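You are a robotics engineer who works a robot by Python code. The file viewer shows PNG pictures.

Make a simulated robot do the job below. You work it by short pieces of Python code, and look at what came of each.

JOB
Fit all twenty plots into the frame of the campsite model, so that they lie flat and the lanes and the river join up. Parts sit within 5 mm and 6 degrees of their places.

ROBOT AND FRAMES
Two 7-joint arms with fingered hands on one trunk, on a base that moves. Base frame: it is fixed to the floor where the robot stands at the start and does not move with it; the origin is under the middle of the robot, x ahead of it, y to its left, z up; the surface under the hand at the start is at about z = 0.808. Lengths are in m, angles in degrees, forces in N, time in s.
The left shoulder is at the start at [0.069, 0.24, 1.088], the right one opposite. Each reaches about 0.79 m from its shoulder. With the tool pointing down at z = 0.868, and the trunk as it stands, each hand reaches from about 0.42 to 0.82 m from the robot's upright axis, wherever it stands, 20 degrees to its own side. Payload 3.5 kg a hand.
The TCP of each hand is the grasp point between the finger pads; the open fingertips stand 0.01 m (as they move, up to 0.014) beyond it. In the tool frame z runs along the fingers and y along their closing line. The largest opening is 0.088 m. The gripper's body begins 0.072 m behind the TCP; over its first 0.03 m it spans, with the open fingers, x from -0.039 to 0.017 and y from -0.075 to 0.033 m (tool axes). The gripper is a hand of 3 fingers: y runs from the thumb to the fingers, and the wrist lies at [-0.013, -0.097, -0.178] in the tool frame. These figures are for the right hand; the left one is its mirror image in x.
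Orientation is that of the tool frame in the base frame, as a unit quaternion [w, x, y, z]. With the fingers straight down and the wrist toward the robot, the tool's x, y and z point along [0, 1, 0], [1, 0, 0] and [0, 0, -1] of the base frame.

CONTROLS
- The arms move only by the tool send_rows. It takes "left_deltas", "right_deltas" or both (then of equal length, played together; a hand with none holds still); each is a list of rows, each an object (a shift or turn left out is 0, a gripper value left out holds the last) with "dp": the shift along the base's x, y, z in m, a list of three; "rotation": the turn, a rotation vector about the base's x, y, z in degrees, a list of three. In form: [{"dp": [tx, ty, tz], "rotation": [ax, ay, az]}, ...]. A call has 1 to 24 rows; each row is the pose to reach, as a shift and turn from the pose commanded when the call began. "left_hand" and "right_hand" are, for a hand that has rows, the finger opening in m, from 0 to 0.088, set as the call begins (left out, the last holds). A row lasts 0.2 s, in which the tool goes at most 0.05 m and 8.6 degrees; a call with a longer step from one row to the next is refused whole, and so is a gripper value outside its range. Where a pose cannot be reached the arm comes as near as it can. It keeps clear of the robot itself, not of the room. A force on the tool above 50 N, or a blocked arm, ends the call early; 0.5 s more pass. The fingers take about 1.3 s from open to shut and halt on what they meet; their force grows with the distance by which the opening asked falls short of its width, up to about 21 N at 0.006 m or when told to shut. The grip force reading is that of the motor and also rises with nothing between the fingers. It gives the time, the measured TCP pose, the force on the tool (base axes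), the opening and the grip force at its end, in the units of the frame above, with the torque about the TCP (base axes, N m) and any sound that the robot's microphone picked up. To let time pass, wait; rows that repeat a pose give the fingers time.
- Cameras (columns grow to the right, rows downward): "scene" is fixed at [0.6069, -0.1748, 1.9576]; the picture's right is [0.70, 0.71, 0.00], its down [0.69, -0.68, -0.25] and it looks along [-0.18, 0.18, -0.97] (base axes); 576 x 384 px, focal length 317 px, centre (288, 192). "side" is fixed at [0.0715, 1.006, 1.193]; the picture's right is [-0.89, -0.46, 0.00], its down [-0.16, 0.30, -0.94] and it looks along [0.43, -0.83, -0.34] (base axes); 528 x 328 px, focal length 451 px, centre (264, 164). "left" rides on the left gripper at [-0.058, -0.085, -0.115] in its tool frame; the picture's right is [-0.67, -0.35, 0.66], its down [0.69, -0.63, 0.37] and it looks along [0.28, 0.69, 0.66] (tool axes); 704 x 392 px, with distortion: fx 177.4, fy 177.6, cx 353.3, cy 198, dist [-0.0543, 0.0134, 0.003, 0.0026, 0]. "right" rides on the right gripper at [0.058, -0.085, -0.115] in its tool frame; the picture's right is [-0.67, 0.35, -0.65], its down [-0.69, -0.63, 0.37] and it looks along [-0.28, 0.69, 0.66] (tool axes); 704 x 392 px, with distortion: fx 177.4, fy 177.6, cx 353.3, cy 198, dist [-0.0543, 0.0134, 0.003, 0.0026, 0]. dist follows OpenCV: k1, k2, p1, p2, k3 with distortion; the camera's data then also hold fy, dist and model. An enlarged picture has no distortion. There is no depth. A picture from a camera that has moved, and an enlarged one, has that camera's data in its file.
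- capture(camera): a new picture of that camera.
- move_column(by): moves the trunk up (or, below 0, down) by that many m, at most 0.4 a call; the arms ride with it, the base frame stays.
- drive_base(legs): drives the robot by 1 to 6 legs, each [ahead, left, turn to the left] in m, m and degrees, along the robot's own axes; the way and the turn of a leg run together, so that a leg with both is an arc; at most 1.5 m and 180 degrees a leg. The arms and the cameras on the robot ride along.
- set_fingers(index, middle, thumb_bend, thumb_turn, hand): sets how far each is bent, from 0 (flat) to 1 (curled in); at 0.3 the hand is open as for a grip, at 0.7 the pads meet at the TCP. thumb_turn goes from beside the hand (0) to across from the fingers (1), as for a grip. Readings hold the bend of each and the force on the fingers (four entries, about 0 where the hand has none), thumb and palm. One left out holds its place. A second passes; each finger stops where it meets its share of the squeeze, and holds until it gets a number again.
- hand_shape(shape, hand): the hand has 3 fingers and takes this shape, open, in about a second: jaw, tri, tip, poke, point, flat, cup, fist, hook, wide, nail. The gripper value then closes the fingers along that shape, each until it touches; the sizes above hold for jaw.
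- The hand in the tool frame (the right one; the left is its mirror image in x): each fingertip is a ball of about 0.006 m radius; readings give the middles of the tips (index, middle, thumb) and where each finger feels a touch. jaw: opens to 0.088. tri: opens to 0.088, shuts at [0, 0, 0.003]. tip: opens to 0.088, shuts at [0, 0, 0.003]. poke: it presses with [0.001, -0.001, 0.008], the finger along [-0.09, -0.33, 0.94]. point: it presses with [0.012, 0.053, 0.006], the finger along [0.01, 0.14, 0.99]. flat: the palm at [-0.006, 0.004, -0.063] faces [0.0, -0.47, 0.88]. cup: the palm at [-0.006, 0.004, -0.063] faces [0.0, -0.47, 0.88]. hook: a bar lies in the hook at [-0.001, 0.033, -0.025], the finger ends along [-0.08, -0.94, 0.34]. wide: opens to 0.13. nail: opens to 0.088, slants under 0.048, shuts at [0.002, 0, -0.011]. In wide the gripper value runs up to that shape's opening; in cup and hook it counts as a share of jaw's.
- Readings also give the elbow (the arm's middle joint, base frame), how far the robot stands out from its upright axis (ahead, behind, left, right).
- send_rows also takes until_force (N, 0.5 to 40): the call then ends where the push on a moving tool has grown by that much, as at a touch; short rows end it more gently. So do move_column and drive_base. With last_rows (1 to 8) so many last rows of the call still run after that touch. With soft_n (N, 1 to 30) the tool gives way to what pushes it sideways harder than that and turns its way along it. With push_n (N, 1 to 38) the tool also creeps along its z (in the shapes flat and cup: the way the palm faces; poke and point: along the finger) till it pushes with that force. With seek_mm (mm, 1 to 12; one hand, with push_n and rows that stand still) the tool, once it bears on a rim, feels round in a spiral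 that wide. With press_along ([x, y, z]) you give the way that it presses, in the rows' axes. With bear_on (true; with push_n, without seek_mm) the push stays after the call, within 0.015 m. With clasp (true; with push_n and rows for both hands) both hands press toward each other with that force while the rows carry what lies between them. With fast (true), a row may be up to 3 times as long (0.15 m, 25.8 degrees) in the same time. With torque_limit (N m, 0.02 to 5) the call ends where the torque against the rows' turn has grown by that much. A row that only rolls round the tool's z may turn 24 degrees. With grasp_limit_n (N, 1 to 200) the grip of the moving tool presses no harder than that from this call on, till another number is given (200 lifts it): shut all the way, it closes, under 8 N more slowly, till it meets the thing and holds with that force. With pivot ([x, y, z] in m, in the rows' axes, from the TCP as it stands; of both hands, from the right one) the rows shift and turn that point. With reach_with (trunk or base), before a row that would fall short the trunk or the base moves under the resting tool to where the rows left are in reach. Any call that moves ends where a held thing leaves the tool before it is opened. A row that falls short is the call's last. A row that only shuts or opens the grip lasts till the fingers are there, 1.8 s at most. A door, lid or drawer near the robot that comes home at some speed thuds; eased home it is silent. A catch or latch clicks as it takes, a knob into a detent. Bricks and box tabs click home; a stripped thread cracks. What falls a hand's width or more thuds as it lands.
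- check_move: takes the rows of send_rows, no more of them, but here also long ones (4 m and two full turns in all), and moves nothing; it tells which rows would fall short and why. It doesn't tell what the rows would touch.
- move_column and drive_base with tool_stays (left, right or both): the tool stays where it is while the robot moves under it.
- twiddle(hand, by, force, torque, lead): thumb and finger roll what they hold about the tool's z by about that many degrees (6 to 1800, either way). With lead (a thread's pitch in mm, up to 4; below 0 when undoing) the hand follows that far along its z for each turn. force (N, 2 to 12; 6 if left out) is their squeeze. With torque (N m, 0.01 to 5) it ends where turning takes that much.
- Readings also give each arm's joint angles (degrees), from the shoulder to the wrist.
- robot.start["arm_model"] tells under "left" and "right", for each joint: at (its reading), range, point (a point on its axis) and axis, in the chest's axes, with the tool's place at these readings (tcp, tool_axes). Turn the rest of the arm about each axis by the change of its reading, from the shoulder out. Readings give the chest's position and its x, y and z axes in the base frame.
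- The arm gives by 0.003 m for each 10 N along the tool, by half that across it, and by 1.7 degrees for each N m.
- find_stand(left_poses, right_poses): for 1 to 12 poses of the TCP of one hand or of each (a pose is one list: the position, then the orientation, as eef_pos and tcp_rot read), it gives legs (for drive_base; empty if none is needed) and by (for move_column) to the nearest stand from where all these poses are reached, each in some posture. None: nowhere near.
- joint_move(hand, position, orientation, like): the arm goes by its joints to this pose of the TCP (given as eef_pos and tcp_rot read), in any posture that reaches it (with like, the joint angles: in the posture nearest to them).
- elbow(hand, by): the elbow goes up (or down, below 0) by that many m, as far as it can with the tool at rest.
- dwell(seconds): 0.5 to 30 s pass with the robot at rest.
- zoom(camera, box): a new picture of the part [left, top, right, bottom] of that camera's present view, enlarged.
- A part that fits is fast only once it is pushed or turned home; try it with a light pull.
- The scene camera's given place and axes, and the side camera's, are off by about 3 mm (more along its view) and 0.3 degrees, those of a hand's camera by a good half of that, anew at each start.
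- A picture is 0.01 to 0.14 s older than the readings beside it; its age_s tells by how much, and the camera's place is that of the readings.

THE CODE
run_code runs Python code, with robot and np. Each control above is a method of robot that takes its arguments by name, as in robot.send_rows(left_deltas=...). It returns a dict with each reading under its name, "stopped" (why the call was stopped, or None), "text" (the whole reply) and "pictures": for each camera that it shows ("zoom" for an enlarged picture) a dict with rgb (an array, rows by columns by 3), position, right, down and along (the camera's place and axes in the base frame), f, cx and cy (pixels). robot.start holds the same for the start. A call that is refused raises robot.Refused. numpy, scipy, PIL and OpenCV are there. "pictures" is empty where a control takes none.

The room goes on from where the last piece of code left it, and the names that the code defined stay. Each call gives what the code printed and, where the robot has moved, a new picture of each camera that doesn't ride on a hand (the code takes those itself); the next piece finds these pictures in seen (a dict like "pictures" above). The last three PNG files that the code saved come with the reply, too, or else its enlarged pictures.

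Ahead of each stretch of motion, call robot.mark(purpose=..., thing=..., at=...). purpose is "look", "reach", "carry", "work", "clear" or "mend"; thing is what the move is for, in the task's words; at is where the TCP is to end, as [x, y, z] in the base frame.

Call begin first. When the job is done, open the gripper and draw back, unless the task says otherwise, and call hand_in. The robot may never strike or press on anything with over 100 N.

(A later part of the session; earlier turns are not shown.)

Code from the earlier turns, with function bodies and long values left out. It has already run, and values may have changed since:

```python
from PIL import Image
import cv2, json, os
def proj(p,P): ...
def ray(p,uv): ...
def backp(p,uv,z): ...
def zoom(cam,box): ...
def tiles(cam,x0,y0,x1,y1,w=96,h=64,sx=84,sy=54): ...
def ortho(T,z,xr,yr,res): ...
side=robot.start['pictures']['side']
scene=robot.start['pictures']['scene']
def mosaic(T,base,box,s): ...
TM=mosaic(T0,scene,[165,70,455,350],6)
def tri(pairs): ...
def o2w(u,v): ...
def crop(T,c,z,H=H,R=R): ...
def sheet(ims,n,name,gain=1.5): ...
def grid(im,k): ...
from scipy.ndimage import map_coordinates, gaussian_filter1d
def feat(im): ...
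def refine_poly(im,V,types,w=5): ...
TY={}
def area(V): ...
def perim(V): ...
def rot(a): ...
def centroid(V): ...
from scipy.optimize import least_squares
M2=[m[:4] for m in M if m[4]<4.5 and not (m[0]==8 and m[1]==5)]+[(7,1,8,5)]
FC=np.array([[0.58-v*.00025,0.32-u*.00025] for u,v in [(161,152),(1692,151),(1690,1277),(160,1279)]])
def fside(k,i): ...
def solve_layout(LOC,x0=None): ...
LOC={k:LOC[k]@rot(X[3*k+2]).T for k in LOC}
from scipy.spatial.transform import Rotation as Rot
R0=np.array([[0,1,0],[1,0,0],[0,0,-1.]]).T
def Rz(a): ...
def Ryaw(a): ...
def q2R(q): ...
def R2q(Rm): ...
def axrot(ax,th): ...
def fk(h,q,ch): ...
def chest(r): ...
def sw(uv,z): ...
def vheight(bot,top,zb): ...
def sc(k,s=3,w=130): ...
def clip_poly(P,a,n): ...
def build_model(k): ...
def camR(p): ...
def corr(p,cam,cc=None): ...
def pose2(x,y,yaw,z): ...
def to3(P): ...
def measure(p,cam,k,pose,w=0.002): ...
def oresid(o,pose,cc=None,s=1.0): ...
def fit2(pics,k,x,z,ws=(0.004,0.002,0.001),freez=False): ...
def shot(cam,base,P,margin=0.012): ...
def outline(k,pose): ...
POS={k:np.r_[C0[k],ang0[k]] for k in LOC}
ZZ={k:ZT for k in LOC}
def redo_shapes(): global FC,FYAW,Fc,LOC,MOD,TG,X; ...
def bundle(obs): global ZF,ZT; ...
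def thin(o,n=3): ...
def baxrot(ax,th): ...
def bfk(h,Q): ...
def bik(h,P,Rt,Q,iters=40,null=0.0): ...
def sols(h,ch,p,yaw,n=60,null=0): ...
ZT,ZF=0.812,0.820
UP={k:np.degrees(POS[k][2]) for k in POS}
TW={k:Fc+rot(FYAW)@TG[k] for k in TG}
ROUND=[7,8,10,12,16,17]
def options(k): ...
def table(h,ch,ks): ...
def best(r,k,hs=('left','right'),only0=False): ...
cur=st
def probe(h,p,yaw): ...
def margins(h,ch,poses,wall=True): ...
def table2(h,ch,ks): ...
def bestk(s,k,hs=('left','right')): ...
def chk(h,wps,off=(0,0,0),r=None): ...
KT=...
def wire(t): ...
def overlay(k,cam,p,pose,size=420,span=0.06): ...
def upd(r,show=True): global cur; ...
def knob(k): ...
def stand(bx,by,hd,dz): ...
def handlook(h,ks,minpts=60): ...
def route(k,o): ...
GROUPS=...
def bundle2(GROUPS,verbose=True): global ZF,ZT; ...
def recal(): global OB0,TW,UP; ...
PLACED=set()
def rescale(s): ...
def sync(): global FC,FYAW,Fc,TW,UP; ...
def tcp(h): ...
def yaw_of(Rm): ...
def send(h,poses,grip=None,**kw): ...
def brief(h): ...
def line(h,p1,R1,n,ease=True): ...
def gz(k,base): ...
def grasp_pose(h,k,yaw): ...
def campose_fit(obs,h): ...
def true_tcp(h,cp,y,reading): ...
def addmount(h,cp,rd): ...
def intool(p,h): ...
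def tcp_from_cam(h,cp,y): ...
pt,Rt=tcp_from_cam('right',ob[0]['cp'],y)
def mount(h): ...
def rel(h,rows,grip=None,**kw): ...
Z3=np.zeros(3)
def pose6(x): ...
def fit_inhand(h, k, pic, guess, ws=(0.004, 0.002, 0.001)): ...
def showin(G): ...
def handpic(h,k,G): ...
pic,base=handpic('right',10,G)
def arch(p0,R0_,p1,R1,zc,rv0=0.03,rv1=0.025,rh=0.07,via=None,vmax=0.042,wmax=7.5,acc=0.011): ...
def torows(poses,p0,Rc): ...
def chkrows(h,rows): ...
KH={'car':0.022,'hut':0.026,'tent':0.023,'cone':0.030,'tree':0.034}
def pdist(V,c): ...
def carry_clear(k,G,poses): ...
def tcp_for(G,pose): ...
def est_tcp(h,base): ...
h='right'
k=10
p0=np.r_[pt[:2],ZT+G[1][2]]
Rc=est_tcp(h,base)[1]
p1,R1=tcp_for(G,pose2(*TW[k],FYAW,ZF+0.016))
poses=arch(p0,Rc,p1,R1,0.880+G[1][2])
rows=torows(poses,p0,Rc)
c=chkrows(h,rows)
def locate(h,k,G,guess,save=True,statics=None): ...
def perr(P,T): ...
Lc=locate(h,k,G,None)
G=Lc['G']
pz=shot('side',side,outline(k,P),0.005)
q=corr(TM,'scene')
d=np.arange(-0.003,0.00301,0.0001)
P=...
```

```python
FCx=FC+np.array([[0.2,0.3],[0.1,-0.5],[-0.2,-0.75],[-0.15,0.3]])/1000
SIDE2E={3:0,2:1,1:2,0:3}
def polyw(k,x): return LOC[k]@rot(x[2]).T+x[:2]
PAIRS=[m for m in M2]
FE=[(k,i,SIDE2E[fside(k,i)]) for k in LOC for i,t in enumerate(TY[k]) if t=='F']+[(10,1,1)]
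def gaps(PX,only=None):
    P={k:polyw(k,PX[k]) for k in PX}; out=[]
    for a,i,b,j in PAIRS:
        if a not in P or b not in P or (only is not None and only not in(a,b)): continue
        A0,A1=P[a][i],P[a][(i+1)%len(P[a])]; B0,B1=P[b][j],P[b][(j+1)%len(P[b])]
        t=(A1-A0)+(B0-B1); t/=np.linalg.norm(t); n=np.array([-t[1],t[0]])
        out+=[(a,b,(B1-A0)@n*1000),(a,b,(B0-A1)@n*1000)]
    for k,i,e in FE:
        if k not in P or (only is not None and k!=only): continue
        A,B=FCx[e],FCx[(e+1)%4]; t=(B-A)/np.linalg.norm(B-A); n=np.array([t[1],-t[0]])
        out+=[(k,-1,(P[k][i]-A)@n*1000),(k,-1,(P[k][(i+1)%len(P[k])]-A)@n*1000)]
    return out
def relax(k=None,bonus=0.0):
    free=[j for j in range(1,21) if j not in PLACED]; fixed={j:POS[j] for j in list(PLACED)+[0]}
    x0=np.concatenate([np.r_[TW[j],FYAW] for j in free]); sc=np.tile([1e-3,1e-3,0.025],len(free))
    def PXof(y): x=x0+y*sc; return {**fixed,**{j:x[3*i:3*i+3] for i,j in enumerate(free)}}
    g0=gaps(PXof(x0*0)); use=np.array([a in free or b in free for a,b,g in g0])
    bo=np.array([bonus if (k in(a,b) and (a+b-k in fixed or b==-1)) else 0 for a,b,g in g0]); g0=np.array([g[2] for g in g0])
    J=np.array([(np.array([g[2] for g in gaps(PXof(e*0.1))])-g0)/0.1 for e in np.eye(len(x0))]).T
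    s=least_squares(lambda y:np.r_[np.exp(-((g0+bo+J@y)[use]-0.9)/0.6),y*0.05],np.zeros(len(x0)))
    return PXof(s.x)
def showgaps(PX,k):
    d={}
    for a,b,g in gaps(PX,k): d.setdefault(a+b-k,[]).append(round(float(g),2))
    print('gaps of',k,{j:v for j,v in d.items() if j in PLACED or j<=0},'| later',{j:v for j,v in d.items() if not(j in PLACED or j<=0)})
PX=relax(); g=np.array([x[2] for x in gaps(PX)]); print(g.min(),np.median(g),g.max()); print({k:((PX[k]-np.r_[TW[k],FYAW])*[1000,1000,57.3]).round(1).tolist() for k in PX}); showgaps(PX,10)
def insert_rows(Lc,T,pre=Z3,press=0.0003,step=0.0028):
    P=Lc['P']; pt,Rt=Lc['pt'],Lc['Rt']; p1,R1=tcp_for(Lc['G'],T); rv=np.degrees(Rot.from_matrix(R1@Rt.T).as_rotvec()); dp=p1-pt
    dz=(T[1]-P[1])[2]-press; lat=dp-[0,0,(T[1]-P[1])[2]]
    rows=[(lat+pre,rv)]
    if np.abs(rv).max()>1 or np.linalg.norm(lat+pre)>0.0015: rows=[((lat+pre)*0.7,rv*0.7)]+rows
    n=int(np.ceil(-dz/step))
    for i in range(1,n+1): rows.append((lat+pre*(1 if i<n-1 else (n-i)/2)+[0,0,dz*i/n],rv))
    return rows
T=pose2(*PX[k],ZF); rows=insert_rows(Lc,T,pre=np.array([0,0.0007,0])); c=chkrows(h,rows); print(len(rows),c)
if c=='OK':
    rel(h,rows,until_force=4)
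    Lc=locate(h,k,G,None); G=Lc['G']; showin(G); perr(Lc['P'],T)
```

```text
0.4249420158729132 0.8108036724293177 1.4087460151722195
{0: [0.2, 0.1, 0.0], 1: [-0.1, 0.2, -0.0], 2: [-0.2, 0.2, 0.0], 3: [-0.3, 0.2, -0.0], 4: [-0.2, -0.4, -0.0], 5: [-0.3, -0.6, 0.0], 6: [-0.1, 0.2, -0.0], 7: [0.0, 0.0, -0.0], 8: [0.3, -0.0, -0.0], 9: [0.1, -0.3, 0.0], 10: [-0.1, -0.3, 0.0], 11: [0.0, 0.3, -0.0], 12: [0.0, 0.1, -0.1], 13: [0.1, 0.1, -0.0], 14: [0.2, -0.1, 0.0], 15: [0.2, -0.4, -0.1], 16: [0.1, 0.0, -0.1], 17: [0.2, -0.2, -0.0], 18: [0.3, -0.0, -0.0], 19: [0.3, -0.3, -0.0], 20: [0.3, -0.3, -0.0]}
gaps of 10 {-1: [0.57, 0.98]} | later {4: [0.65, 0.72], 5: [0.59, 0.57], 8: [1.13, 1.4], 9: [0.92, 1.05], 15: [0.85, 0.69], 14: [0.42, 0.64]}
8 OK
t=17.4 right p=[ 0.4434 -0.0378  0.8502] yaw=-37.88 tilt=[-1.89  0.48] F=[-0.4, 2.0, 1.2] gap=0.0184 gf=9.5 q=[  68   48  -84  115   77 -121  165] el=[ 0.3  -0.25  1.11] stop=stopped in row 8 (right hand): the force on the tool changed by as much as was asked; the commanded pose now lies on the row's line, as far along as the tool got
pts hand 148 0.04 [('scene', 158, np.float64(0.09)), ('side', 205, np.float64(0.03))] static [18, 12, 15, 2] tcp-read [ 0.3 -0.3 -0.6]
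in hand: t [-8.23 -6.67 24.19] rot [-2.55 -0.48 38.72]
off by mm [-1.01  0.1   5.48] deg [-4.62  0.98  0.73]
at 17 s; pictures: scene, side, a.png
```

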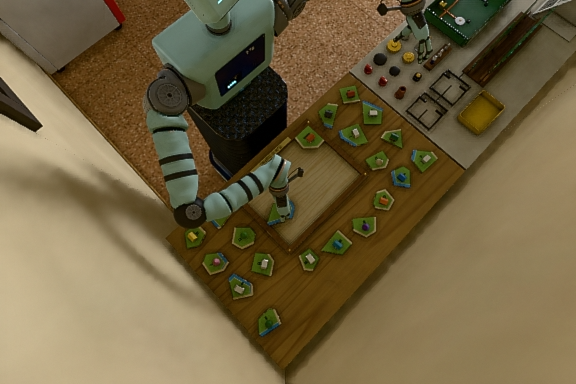

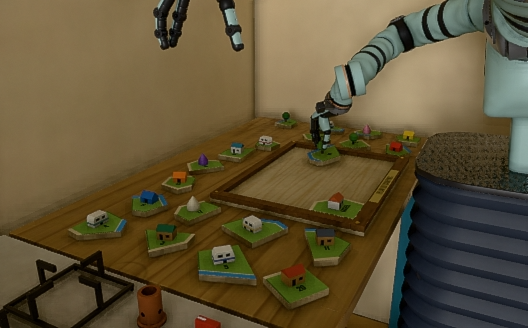

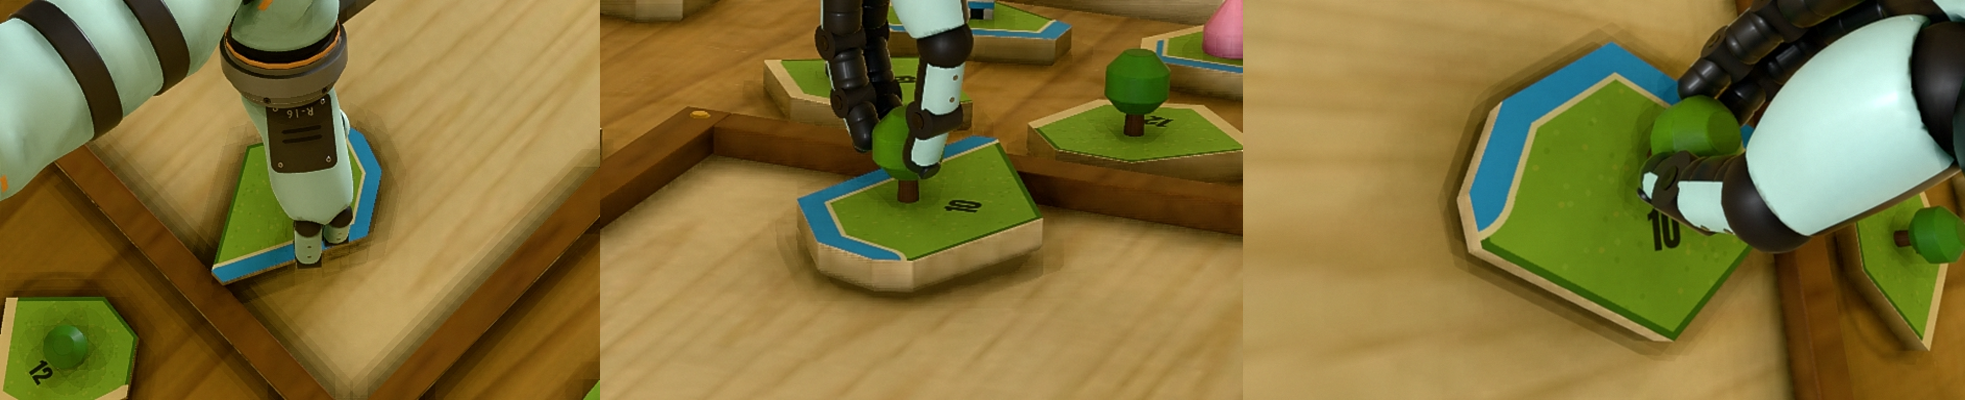

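```python
P=Lc['P']; V=outline(k,P); Vb=V-P[0][:,2]*0.012
print((V[1:3]*1000).round(2),(Vb*1000).round(2),(FCx*1000).round(2))
print(cur['text'])
tip=V[1:3].mean(0); uv=proj(corr(scene,'scene'),tip); pz=zoom('scene',[uv[0]-15,uv[1]-10,uv[0]+15,uv[1]+10])
q=corr(pz,'scene'); im=cv2.resize(np.clip(pz['rgb']*2.0,0,255).astype(np.uint8),None,fx=2,fy=2,interpolation=cv2.INTER_CUBIC)
def dl(im,q,A,B,s=2,col=(255,0,255)):
    w=proj(q,np.array([A,B]))*s-.5; cv2.line(im,tuple((w[0]*8).astype(int)),tuple((w[1]*8).astype(int)),col,1,cv2.LINE_AA,3)
dl(im,q,np.r_[FCx[1],ZF],np.r_[FCx[2],ZF]); dl(im,q,V[0],V[1]); dl(im,q,V[1],V[2]); dl(im,q,V[2],V[3])
Image.fromarray(im).save('a.png')
```

```text
[[ 438.54 -106.95  830.5 ]
 [ 429.13 -106.66  830.64]] [[ 476.53  -29.06  811.52]
 [ 438.34 -107.92  818.55]
 [ 428.93 -107.63  818.68]
 [ 389.61  -41.97  814.02]
 [ 418.86    8.65  809.43]
 [ 431.59   12.19  808.93]
 [ 454.93    4.65  809.15]] [[ 543.03  275.46]
 [ 543.45 -107.87]
 [ 261.54 -107.92]
 [ 261.19  275.24]]
clock: 17.4
left_eef_pos: [0.3998, 0.5309, 1.1462]
left_tcp_rot: [-0.002, 0.707, 0.708, -0.001]
left_force: [-0.1, -0.6, -0.3]
left_moment: [0.01, 0.01, 0.0]
left_finger_gap: 0.0877
left_grasp_force: 0.0
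left_shape: jaw
left_bend: [0.3, 0.3, 0.3, 0.97]
left_finger forces: [0.0, 0.0, 0.0, 0.1, 0.0, 0.0]
left_fingertips: [[-0.0045, 0.049, 0.0017], [0.009, 0.0502, 0.0029], [-0.0005, -0.0505, 0.0014]]
left_joint angles: [-8.2, 98.3, 36.4, 120.7, 114.5, -88.2, 60.6]
left_elbow: [0.0572, 0.6759, 1.2426]
right_eef_pos: [0.4434, -0.0378, 0.8502]
right_tcp_rot: [0.013, 0.898, 0.439, -0.011]
right_force: [-0.4, 2.0, 1.2]
right_moment: [0.01, -0.02, -0.04]
right_finger_gap: 0.0184
right_grasp_force: 9.5
right_shape: jaw
right_bend: [0.65, 0.63, 0.6, 1.0]
right_finger forces: [5.7, 3.9, 0.0, 0.0, 9.3, 0.0]
right_fingertips: [[0.0039, 0.0116, 0.0031], [-0.0087, 0.0142, 0.0025], [-0.0001, -0.0165, 0.0022]]
right_touch: [[0.0029, 0.0085, 0.0036], [-0.0074, 0.0095, 0.0034], [-0.0009, -0.0129, 0.0019]]
right_joint angles: [67.5, 47.9, -84.3, 115.0, 77.0, -120.6, 164.7]
right_elbow: [0.3034, -0.2506, 1.1133]
right joints allow a turn about the tool's z of: [0.0, -90.0]
trunk travel left (down, up): [-0.266, 0.189]
robot x, y, heading: [-0.0013, 0.1396, 0.1]
stands out: [0.481, 0.23, 0.608, 0.455]
chest position: [0.0006, 0.1406, 1.1894]
chest axes: [[0.9952, 0.0011, -0.0978], [-0.0013, 1.0, -0.0014], [0.0978, 0.0015, 0.9952]]
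stopped in row 8 (right hand): the force on the tool changed by as much as was asked; the commanded pose now lies on the row's line, as far along as the tool got
at 17 s; pictures: a.png
```

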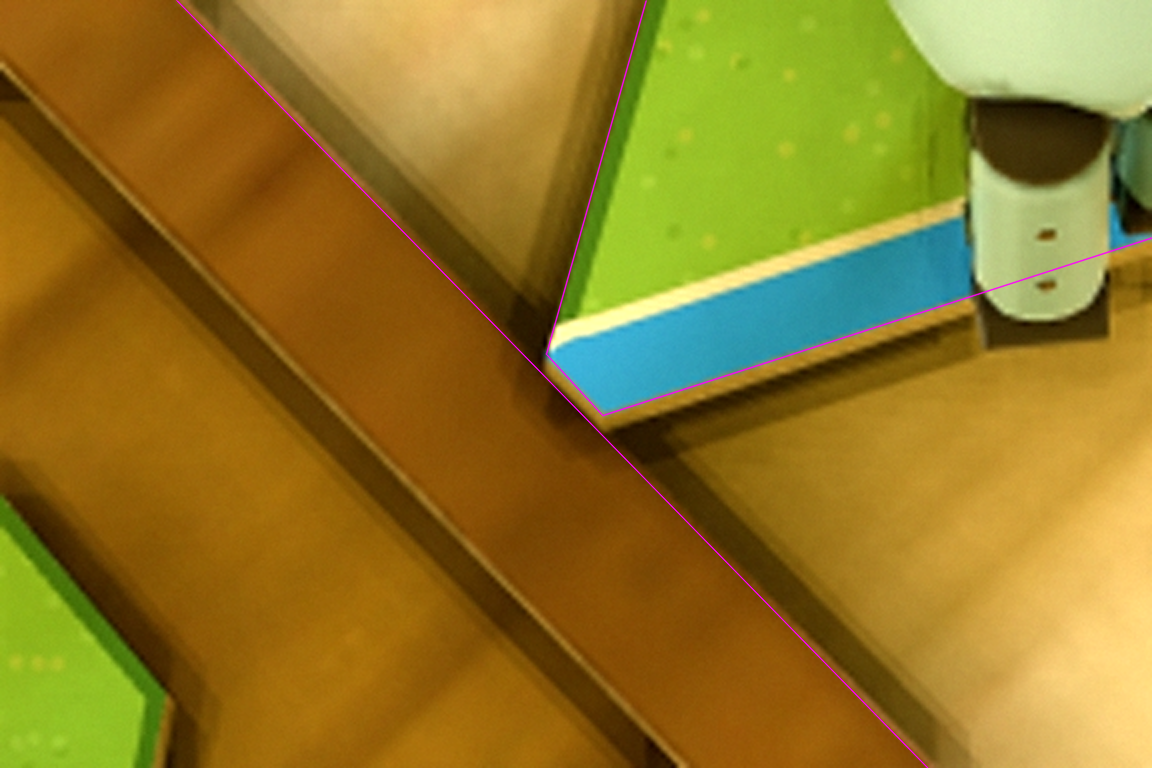

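```python
Gb=(R0.T@Rot.from_rotvec(np.radians([2.09,-0.04,37.64])).as_matrix(),np.array([-6.5,-6.88,25.61])/1000)
Pn=(Lc['Rt']@Gb[0],Lc['pt']+Lc['Rt']@Gb[1]); perr(Pn,T)
print([(np.round(a*1000,2),b.round(2)) for a,b in rows])
print(Lc['pt'],yaw_of(Lc['Rt']),tcp_for(Gb,T)[0],yaw_of(tcp_for(Gb,T)[1]))
```

```text
off by mm [-0.14  1.54  3.99] deg [-0.18 -0.1  -0.35]
[(array([ 1.36, -0.01, -0.08]), array([-1.15,  0.26, -2.88])), (array([ 1.95, -0.01, -0.11]), array([-1.64,  0.37, -4.11])), (array([ 1.95, -0.01, -2.81]), array([-1.64,  0.37, -4.11])), (array([ 1.95, -0.01, -5.51]), array([-1.64,  0.37, -4.11])), (array([ 1.95, -0.01, -8.21]), array([-1.64,  0.37, -4.11])), (array([ 1.950e+00, -1.000e-02, -1.091e+01]), array([-1.64,  0.37, -4.11])), (array([  1.95,  -0.36, -13.6 ]), array([-1.64,  0.37, -4.11])), (array([  1.95,  -0.71, -16.3 ]), array([-1.64,  0.37, -4.11]))]
[ 0.44409559 -0.03799456  0.84924614] -37.87050251085687 [ 0.44426429 -0.03955321  0.84524085] -37.522840230222144
at 17 s; pictures: none, as the robot has not moved
```

```python
robot.mark(purpose='mend',thing='plot 10',at=[0.444,-0.0395,0.845])
pb=Lc['pt'].copy()
rel(h,[([0,0.0015,0.0005],Z3),([0,0.0025,0.0],Z3)])
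Lc=locate(h,k,G,None); G=Lc['G']; showin(G); perr(Lc['P'],T); print('tcp moved',((Lc['pt']-pb)*1000).round(2),cur['right_fingertips'],cur['right_finger forces'])
P=Lc['P']; V=outline(k,P); print(((V-P[0][:,2]*0.012)*1000).round(1))
```

```text
t=18.0 right p=[ 0.4453 -0.036   0.8497] yaw=-37.88 tilt=[-2.    0.43] F=[0.6, 0.2, -0.3] gap=0.0181 gf=6.9 q=[  68   48  -84  115   77 -121  165] el=[ 0.31 -0.25  1.11] stop=None
pts hand 150 0.04 [('scene', 157, np.float64(0.09)), ('side', 204, np.float64(0.03))] static [18, 15, 12, 2] tcp-read [-0.8  0.2 -0.7]
in hand: t [-8.09 -6.13 24.46] rot [-0.84 -0.54 41.15]
off by mm [0.15 1.54 5.02] deg [-3.03  0.41  3.18]
tcp moved [ 0.65  1.68 -0.18] [[0.0054, 0.0123, 0.0028], [-0.0087, 0.0152, 0.0028], [-0.0001, -0.0165, 0.0022]] [3.8, 3.5, 0.0, 0.0, 6.7, 0.0]
[[ 477.2  -25.4  811.8]
 [ 442.4 -106.   816.3]
 [ 433.  -106.1  816.3]
 [ 390.9  -42.1  813.2]
 [ 418.     9.9  810.3]
 [ 430.6   13.9  810. ]
 [ 454.2    7.4  810.2]]
at 18 s; pictures: scene, side, a.png
```

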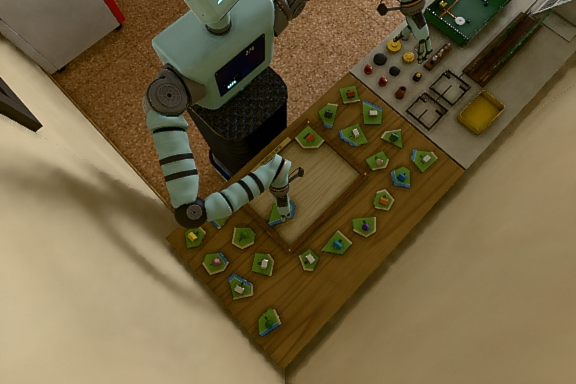

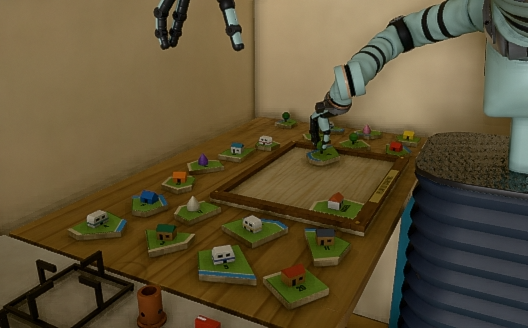

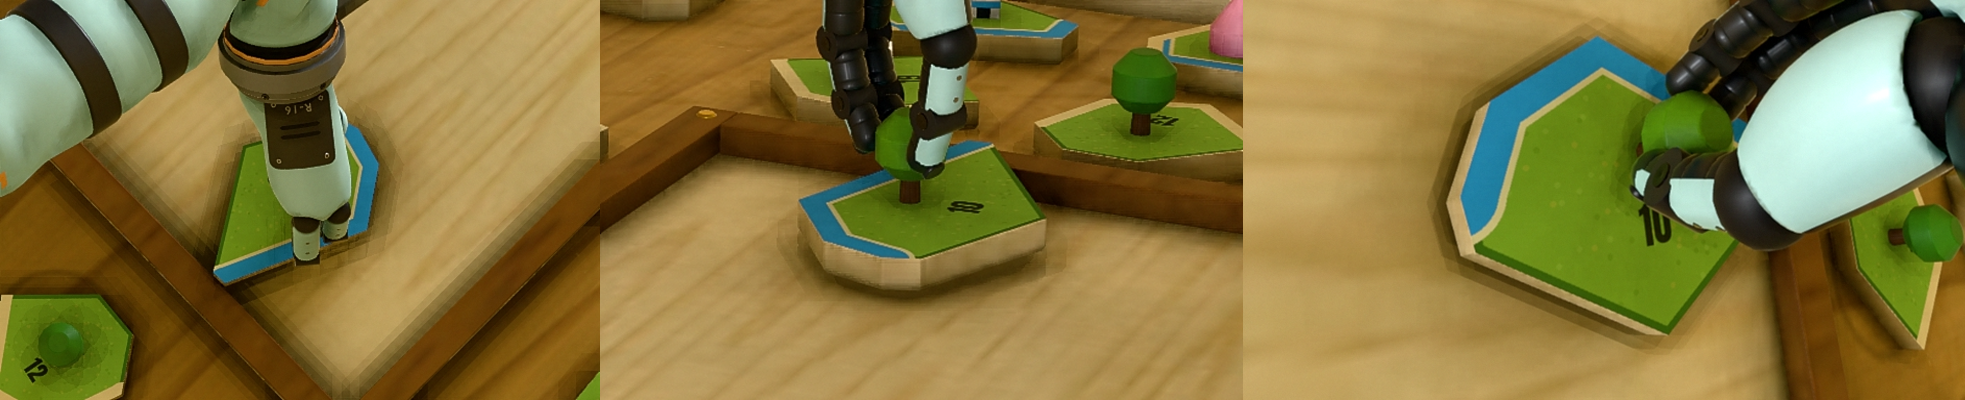

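```python
T1=(T[0],T[1]+[0,0.001,0])
rows=insert_rows(Lc,T1,step=0.0025); pb=Lc['pt'].copy(); Rb=Lc['Rt'].copy(); print([(np.round(a*1000,2),b.round(2)) for a,b in rows])
rel(h,rows,until_force=4)
Lc=locate(h,k,G,None); G=Lc['G']; showin(G); perr(Lc['P'],T); print('tcp moved',((Lc['pt']-pb)*1000).round(2),np.degrees(Rot.from_matrix(Lc['Rt']@Rb.T).as_rotvec()).round(2),cur['right_fingertips'],cur['right_finger forces'])
```

```text
[(array([-0.13, -1.67,  0.15]), array([ 2.12, -0.29, -2.23])), (array([-0.18, -2.39,  0.21]), array([ 3.03, -0.41, -3.18])), (array([-0.18, -2.39, -1.57]), array([ 3.03, -0.41, -3.18])), (array([-0.18, -2.39, -3.34]), array([ 3.03, -0.41, -3.18])), (array([-0.18, -2.39, -5.11]), array([ 3.03, -0.41, -3.18]))]
t=19.5 right p=[ 0.446  -0.0398  0.8455] yaw=-41.07 tilt=[ 0.92 -0.09] F=[0.0, 0.3, 0.9] gap=0.0172 gf=6.7 q=[  66   49  -83  115   76 -118  166] el=[ 0.3  -0.26  1.11] stop=None
pts hand 149 0.04 [('scene', 154, np.float64(0.09)), ('side', 202, np.float64(0.07))] static [18, 15, 12, 2] tcp-read [-1.2 -0.1 -0.8]
in hand: t [-8.07 -6.32 24.54] rot [-0.78 -0.42 41.22]
off by mm [-0.36  0.03 -0.29] deg [ 0.1  -0.19  0.09]
tcp moved [-0.53 -3.5  -4.98] [ 3.04 -0.68 -3.16] [[0.0054, 0.0123, 0.0028], [-0.0087, 0.0152, 0.0028], [-0.0001, -0.0165, 0.0022]] [3.5, 2.9, 0.0, 0.0, 5.9, 0.0]
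at 20 s; pictures: scene, side, a.png
```

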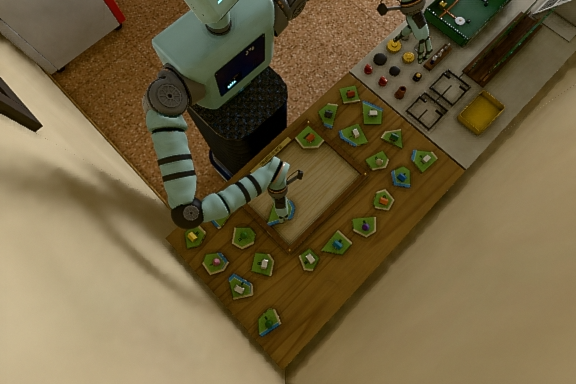

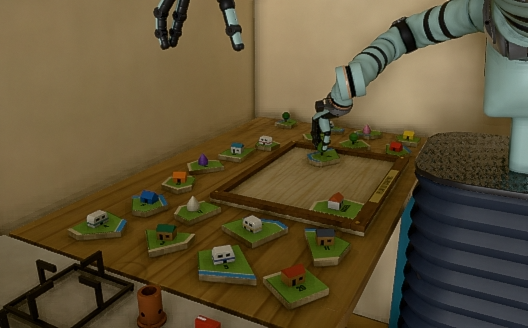

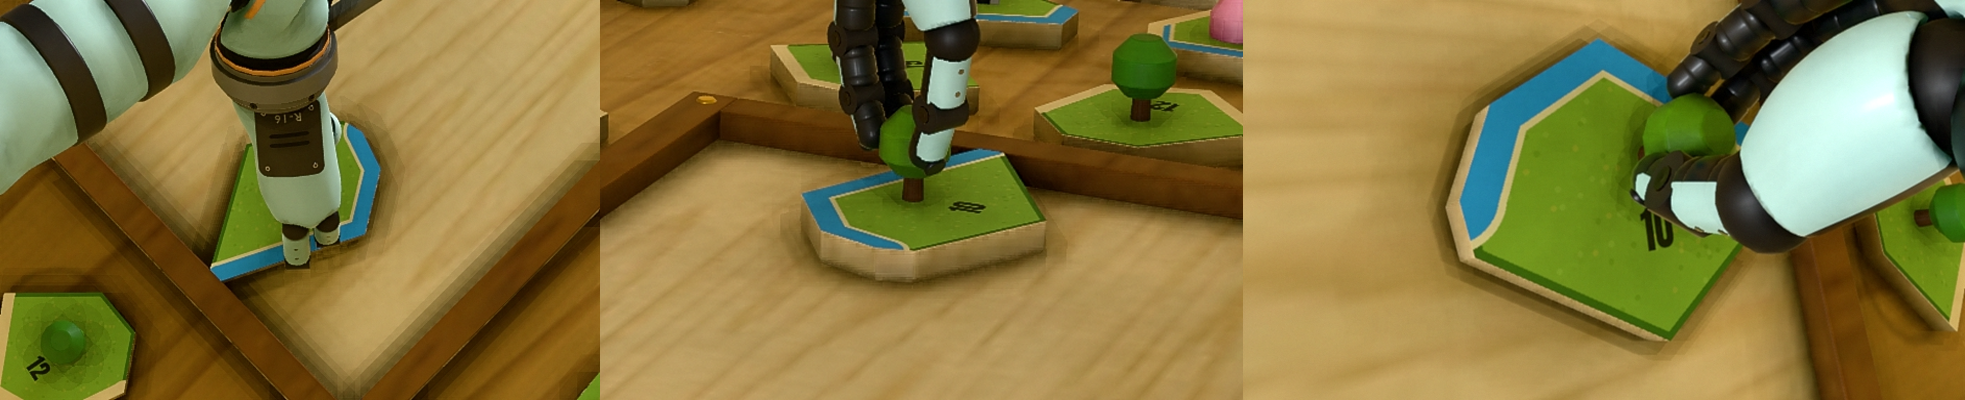

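```python
def settle(k,x0,h=None):
    ps=shot('scene',scene,outline(k,pose2(*x0,ZF)),0.015)
    x,ob,e=fit2([('scene',ps)],k,x0,ZF,ws=(0.003,0.0015,0.001)); return x[:3],len(ob[0]['idx']) if ob else 0,e
def release(h,k,Lc,opening):
    robot.mark(purpose='clear',thing=f'plot {k}',at=[float(v) for v in Lc['pt']])
    rel(h,[(Z3,Z3)],grip=opening)
    P=Lc['P']; x0=np.r_[P[1][:2],np.arctan2(P[0][1,0],P[0][0,0])]
    x,n,e=settle(k,x0); print('shift on release',((x-x0)*[1000,1000,57.3]).round(2),n,round(e,2),'off target',((x-PX[k])*[1000,1000,57.3]).round(2))
    POS[k]=x; ZZ[k]=ZF; PLACED.add(k); showgaps({j:POS[j] for j in list(PLACED)+[0]},k)
release(h,k,Lc,0.040)
print(cur['right_fingertips'])
def reach_rows(h,p0,Rc,p1,R1,zc=0.895,**kw):
    poses=arch(p0,Rc,p1,R1,zc,**kw); return torows(poses,p0,Rc),poses
TIPZ=0.003
for kk,o in [(9,0),(8,-25),(18,0),(19,0),(15,90)]:
    p1,R1=grasp_pose(h,kk,UP[kk]+o); rows,poses=reach_rows(h,Lc['pt'],Lc['Rt'],p1,R1)
    print(kk,len(rows),chkrows(h,rows),'|',chk(h,route(kk,o)))
```

```text
t=20.9 right p=[ 0.4462 -0.0398  0.8453] yaw=-41.07 tilt=[ 0.92 -0.09] F=[-0.5, -0.2, 0.3] gap=0.0383 gf=0.1 q=[  66   49  -83  115   76 -118  166] el=[ 0.3  -0.26  1.11] stop=None
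shift on release [0.06 0.05 0.02] 155 0.07 off target [-0.3   0.09  0.11]
gaps of 10 {-1: [0.67, 1.06]} | later {}
[[0.0045, 0.0262, 0.004], [-0.0084, 0.0257, 0.0043], [0.0001, -0.0263, 0.003]]
9 14 OK | OK
8 16 right hand would fall short: row 15, 16 (row 15: the arm is stretched; short by 0.011 m and 0.0 degrees; the last pose is in reach with the trunk moved by -0.1 m; with reach_with the robot looks for a place from which the rows are in reach) | row 2 (row 2: the arm is stretched; short by 0.01 m and 0.0 degrees; another posture of the arm reaches the la
18 23 right hand would fall short: row 20, 21, 22, 23 (row 20: the arm is stretched; short by 0.005 m and 1.0 degrees; the last pose is in reach with the trunk moved by -0.1 m; with reach_with the robot looks for a place from which the rows are in reach) | row 2, 3 (row 2: the arm is stretched; short by 0.04 m and 0.0 degrees; another posture of the arm reaches the
19 16 OK | row 4 (row 4: joint 4 at its end (1 is at the shoulder); short by 0.04 m and 4.0 degrees; another posture of t
15 13 OK | OK
at 21 s; pictures: scene, side, 420_zoom.png
```

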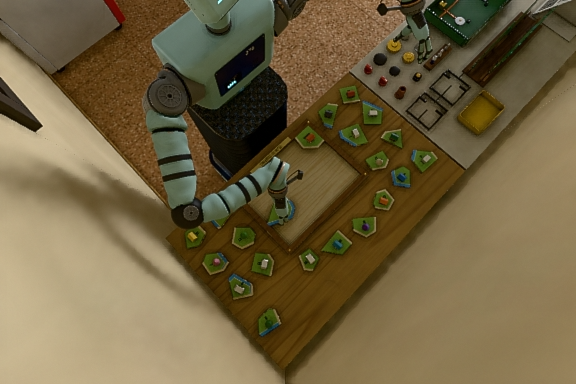

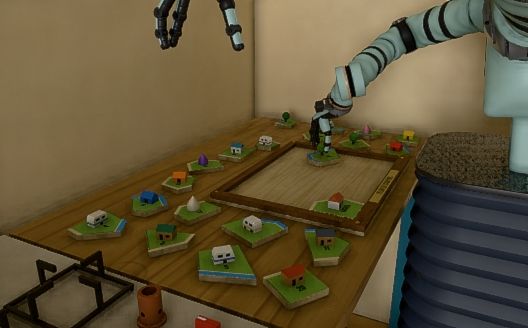

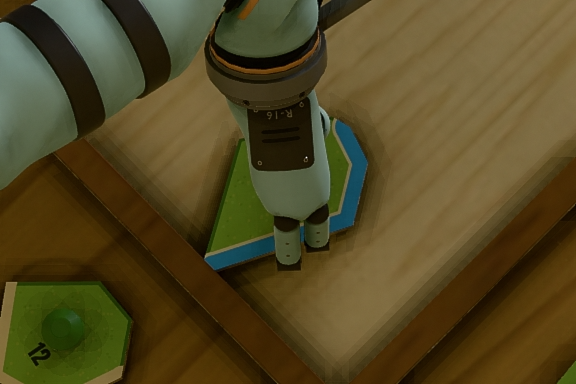

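```python
def where(h,k):
    # true tool pose from the hand camera's view of resting plot k (and its neighbours)
    base=robot.capture(camera=h)['pictures'][h]; addmount(h,base,cur); so=[]
    for j in sorted(POS,key=lambda j:np.linalg.norm(POS[j][:2]-POS[k][:2]))[:6]:
        if len(so)>=3: break
        pj=shot(h,base,outline(j,pose2(*POS[j],ZZ[j])))
        if pj is None: continue
        if j==k: Image.fromarray(np.clip(pj['rgb']*1.5,0,255).astype(np.uint8)).save('b.png')
        x,ob,ee=fit2([(h,pj)],j,POS[j],ZZ[j])
        if ob and len(ob[0]['idx'])>60 and np.linalg.norm(x[:2]-POS[j][:2])<0.006 and ee<0.3: so.append(ob[0])
    y=campose_fit(so,h); pt,Rt=tcp_from_cam(h,so[0]['cp'],y)
    kn=(np.r_[knob(k),ZZ[k]]-pt)@Rt
    print('seen',[(o['k'],len(o['idx'])) for o in so],'knob foot in tool',(kn*1000).round(1),'yaw diff',round((yaw_of(Rt)-np.degrees(POS[k][2])+180)%360-180,2))
    if all(o['k'] not in PLACED for o in so): GROUPS.append([thin(o) for o in so])
    return pt,Rt
def reach(h,k,o,p0,Rc,opening=0.040,zc=0.895,dz=0,**kw):
    p1,R1=grasp_pose(h,k,np.degrees(POS[k][2])+o); p1=p1+[0,0,dz]; rows,poses=reach_rows(h,p0,Rc,p1,R1,zc,**kw); c=chkrows(h,rows)
    if c!='OK': print(c); return None
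    robot.mark(purpose='reach',thing=f'plot {k}',at=[float(v) for v in p1])
    rel(h,rows,grip=opening); pt,Rt=where(h,k); print('tcp off plan',((pt-p1)*1000).round(2))
    return pt,Rt,p1,R1
k=9; W=reach(h,k,0,Lc['pt'],Lc['Rt'])
```

```text
t=24.1 right p=[ 0.526  -0.3312  0.8266] yaw=-70.08 tilt=[0.09 0.13] F=[-0.1, 0.2, 0.7] gap=0.0384 gf=0.1 q=[ 56  66 -73  80  71 -88 136] el=[ 0.24 -0.33  1.13] stop=None
seen [(9, 85), (7, 154), (8, 168)] knob foot in tool [-1.1 -0.1 13.1] yaw diff 0.33
tcp off plan [-0.3  -0.26 -0.37]
at 24 s; pictures: scene, side, b.png
```

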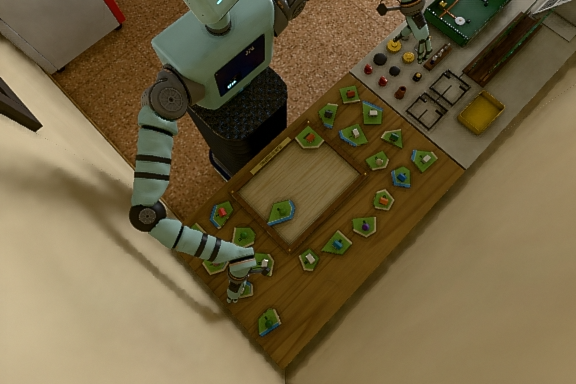

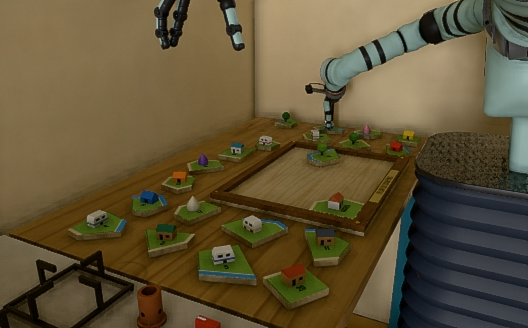

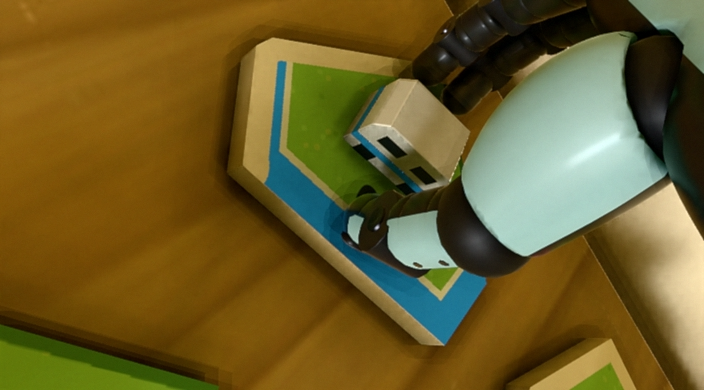

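```python
def grab(h,k,W,force=10,fix=None):
    pt,Rt=W[:2]
    if fix is not None: rel(h,[(fix,Z3)]); pt=pt+fix
    rel(h,[(Z3,Z3)],grip=0.0,grasp_limit_n=force)
    print(cur[h+'_fingertips'],cur.get(h+'_touch'),cur[h+'_finger forces'])
    Pp=pose2(*POS[k],ZZ[k]); G=(Rt.T@Pp[0],(Pp[1]-pt)@Rt); showin(G)
    pic,base=handpic(h,k,G); G,n,e=fit_inhand(h,k,pic,G); showin(G); print(n,round(e,3))
    Image.fromarray(np.clip(pic['rgb']*1.5,0,255).astype(np.uint8)).save('b.png')
    return G,pt,Rt
def carry(h,k,G,pt,Rt,T,hover=0.018,zc=0.880,check=True,via=None,**kw):
    p1,R1=tcp_for(G,(T[0],T[1]+[0,0,hover])); poses=arch(pt,Rt,p1,R1,zc+G[1][2],via=via); rows=torows(poses,pt,Rt)
    cl=carry_clear(k,G,poses); c=chkrows(h,rows) if check else 'OK'; print(len(rows),'rows, clearance',cl,c)
    if c!='OK' or cl[0]<0.003: return None
    robot.mark(purpose='carry',thing=f'plot {k}',at=[float(v) for v in p1-[0,0,hover]])
    rel(h,rows,**kw); Lc=locate(h,k,G,None); showin(Lc['G']); perr(Lc['P'],T); print('tcp off plan',((Lc['pt']-p1)*1000).round(2)); return Lc
PX=relax(k); showgaps(PX,k); T=pose2(*PX[k],ZF)
G,pt,Rt=grab(h,k,W)
if cur['right_finger_gap']>0.008: Lc=carry(h,k,G,pt,Rt,T,hover=0.020)
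```

```text
gaps of 9 {10: [0.92, 1.07]} | later {2: [0.83, 1.16], 3: [0.84, 0.81], 4: [0.67, 0.82], 7: [1.19, 1.2], 8: [0.7, 0.69]}
t=25.7 right p=[ 0.5261 -0.3311  0.8265] yaw=-70.08 tilt=[0.09 0.13] F=[0.2, -0.3, 0.3] gap=0.014 gf=9.6 q=[ 56  66 -73  80  71 -88 136] el=[ 0.24 -0.33  1.13] stop=None
[[0.0045, 0.0111, 0.0032], [-0.0082, 0.0117, 0.0032], [-0.0001, -0.0149, 0.0015]] [[0.0054, 0.0066, 0.0033], [-0.0097, 0.0072, 0.003], [0.0002, -0.0106, 0.0019]] [6.5, 2.8, 0.0, 0.0, 9.2, 0.0]
in hand: t [-1.1  -6.05 13.17] rot [-0.05 -0.41 -0.33]
in hand: t [-1.2  -9.32 12.58] rot [0.69 0.25 0.11]
113 0.021
16 rows, clearance (np.float64(0.0135), 10) OK
t=29.8 right p=[0.4759 0.0586 0.8537] yaw=-0.32 tilt=[-0.97 -0.32] F=[0.7, -0.1, -0.4] gap=0.0133 gf=9.8 q=[ 67  42 -80 110  57 -93 119] el=[ 0.32 -0.22  1.1 ] stop=None
pts hand 119 0.04 [('scene', 81, np.float64(0.12)), ('side', 130, np.float64(0.05))] static [10, 15, 16, 13] tcp-read [ 0.5  0.2 -1. ]
in hand: t [-1.32 -8.72 13.23] rot [ 0.95 -0.35  0.5 ]
off by mm [ 2.44  1.09 19.97] deg [-0.01 -0.7   0.02]
tcp off plan [1.82 1.23 0.61]
at 30 s; pictures: scene, side, b.png, a.png
```

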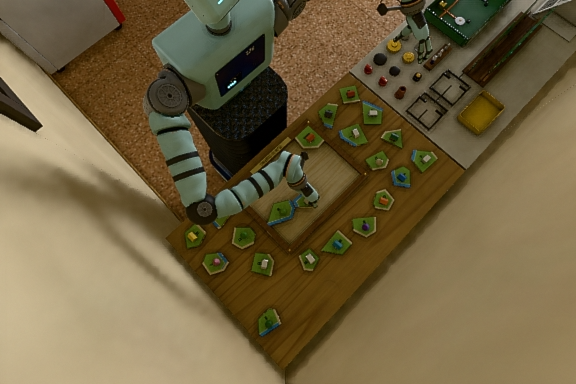

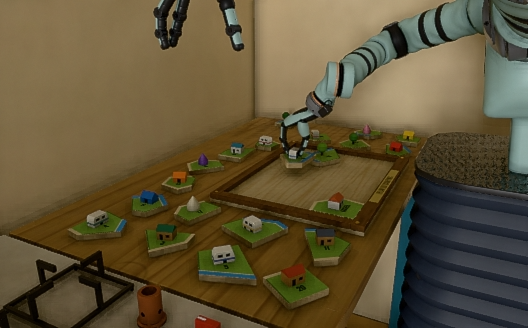

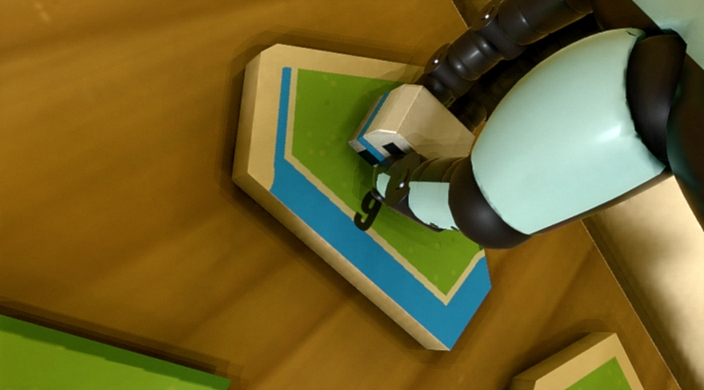

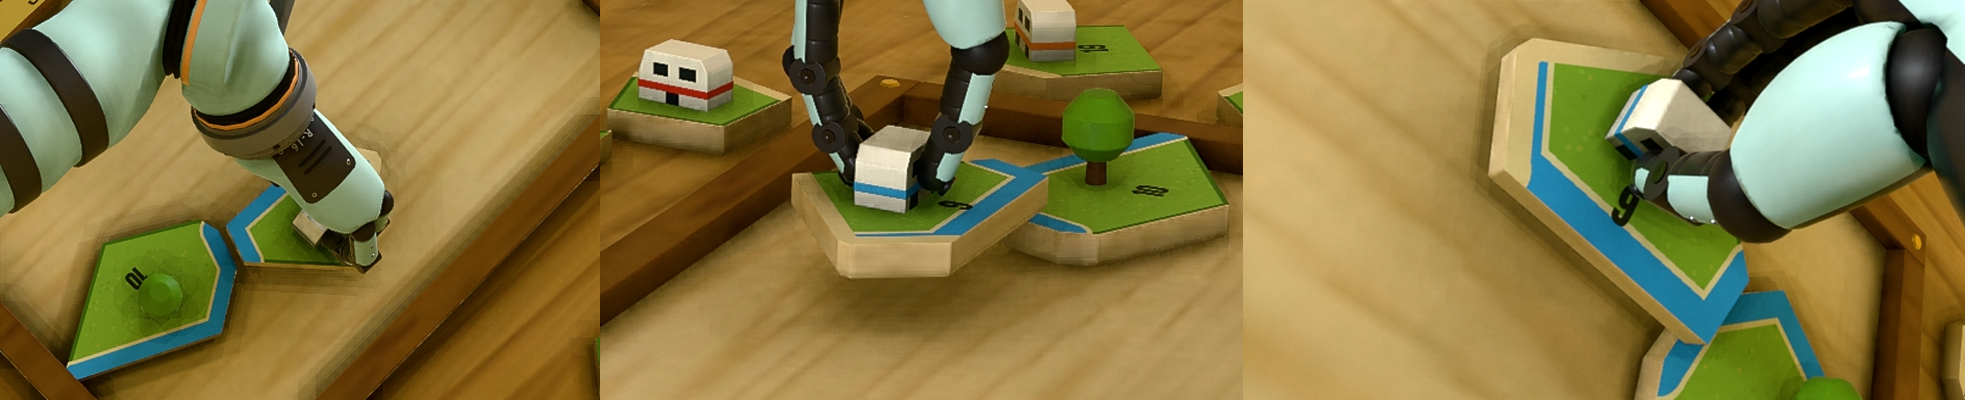

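```python
STEPS=[]
def step(h,k,Lc,T,height,pre=Z3,stepz=0.003,force=4,tiltgain=1.0,lateral=True,press=0.0):
    P=Lc['P']; pt,Rt=Lc['pt'],Lc['Rt']; Tt=(T[0],T[1]+pre+[0,0,height-press])
    rv=Rot.from_matrix(Tt[0]@P[0].T).as_rotvec(); rv[:2]*=tiltgain
    if not lateral: rv*=0
    dR=Rot.from_rotvec(rv).as_matrix(); dz=(Tt[1]-P[1])[2]
    lat=(Tt[1]-P[1]-[0,0,dz])*(1 if lateral else 0)+(dR-np.eye(3))@(pt-P[1]); rv=np.degrees(rv)
    n=max(1,int(np.ceil(abs(dz)/stepz))); rows=[]
    big=np.abs(rv).max()>1.5 or np.linalg.norm(lat)>0.003
    if big: rows.append((lat*0.6,rv*0.6))
    for i in range(1,n+1): rows.append((lat+[0,0,dz*i/n],rv))
    q0=np.array(cur[h+'_joint angles']); kw={'until_force':force} if force else {}
    rel(h,rows,**kw); L2=locate(h,k,Lc['G'],None); showin(L2['G']); perr(L2['P'],T)
    err=(L2['pt']-pt-rows[-1][0])*1000; print('asked',(rows[-1][0]*1000).round(2),rv.round(2),'tcp error',err.round(2),(np.degrees(Rot.from_matrix(L2['Rt']@Rt.T).as_rotvec())-rv).round(2))
    STEPS.append((h,k,rows,err,q0,np.array(cur[h+'_joint angles']))); return L2
Lc=step(h,k,Lc,T,0.0135,force=None)
```

```text
t=30.7 right p=[0.4744 0.0579 0.8465] yaw=-0.32 tilt=[-0.73  0.08] F=[0.5, -0.4, -0.4] gap=0.0133 gf=9.9 q=[ 66  42 -81 109  56 -92 119] el=[ 0.31 -0.22  1.09] stop=None
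pts hand 119 0.04 [('scene', 80, np.float64(0.15)), ('side', 122, np.float64(0.05))] static [10, 15, 16, 13] tcp-read [-0.3 -0.5 -0.6]
in hand: t [-1.31 -8.75 13.16] rot [ 1.02 -0.36  0.56]
off by mm [-0.11 -0.06 12.62] deg [ 0.34 -0.29  0.08]
asked [-2.28 -1.1  -6.58] [ 0.01  0.7  -0.02] tcp error [-0.14 -0.12 -0.89] [ 0.27 -0.28  0.01]
at 31 s; pictures: scene, side, a.png
```

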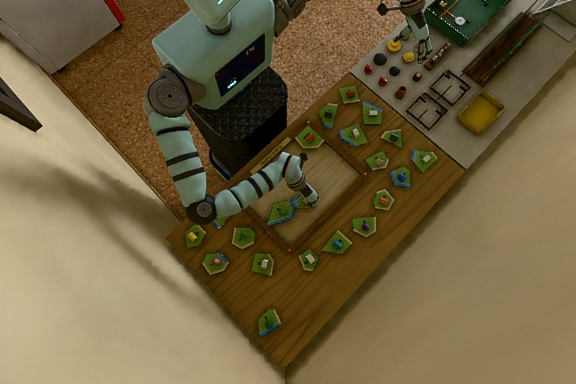

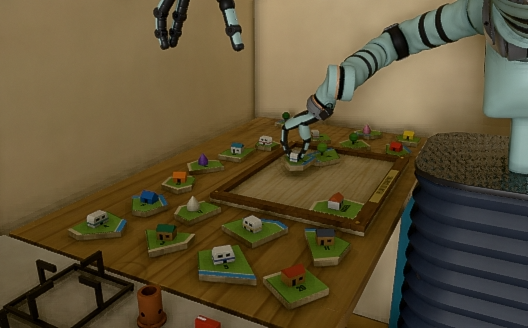

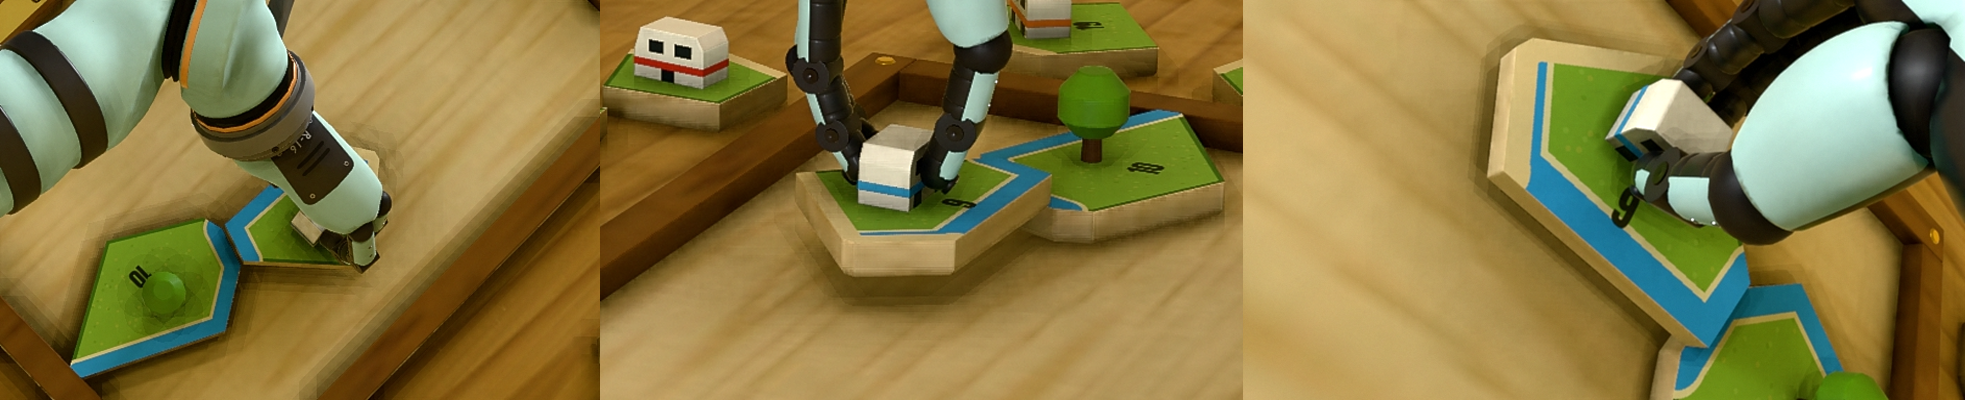

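```python
Lc=step(h,k,Lc,T,0.0,lateral=False,press=0.0002,stepz=0.0026)
```

```text
t=32.0 right p=[0.4737 0.0582 0.8352] yaw=-0.32 tilt=[-0.65  0.  ] F=[0.3, -1.0, 0.3] gap=0.0118 gf=10.0 q=[ 65  41 -81 108  54 -91 119] el=[ 0.31 -0.22  1.09] stop=None
pts hand 120 0.04 [('scene', 82, np.float64(0.14)), ('side', 129, np.float64(0.06))] static [10, 15, 16] tcp-read [ 0.6  0.1 -1.7]
in hand: t [-2.02 -9.   12.93] rot [-0.6   1.67  2.9 ]
off by mm [-0.52 -0.48  1.06] deg [-1.3   1.73  2.4 ]
asked [  0.     0.   -12.82] [-0.  0. -0.] tcp error [-0.17  0.29  1.02] [-0.04 -0.03 -0.  ]
at 32 s; pictures: scene, side, a.png
```

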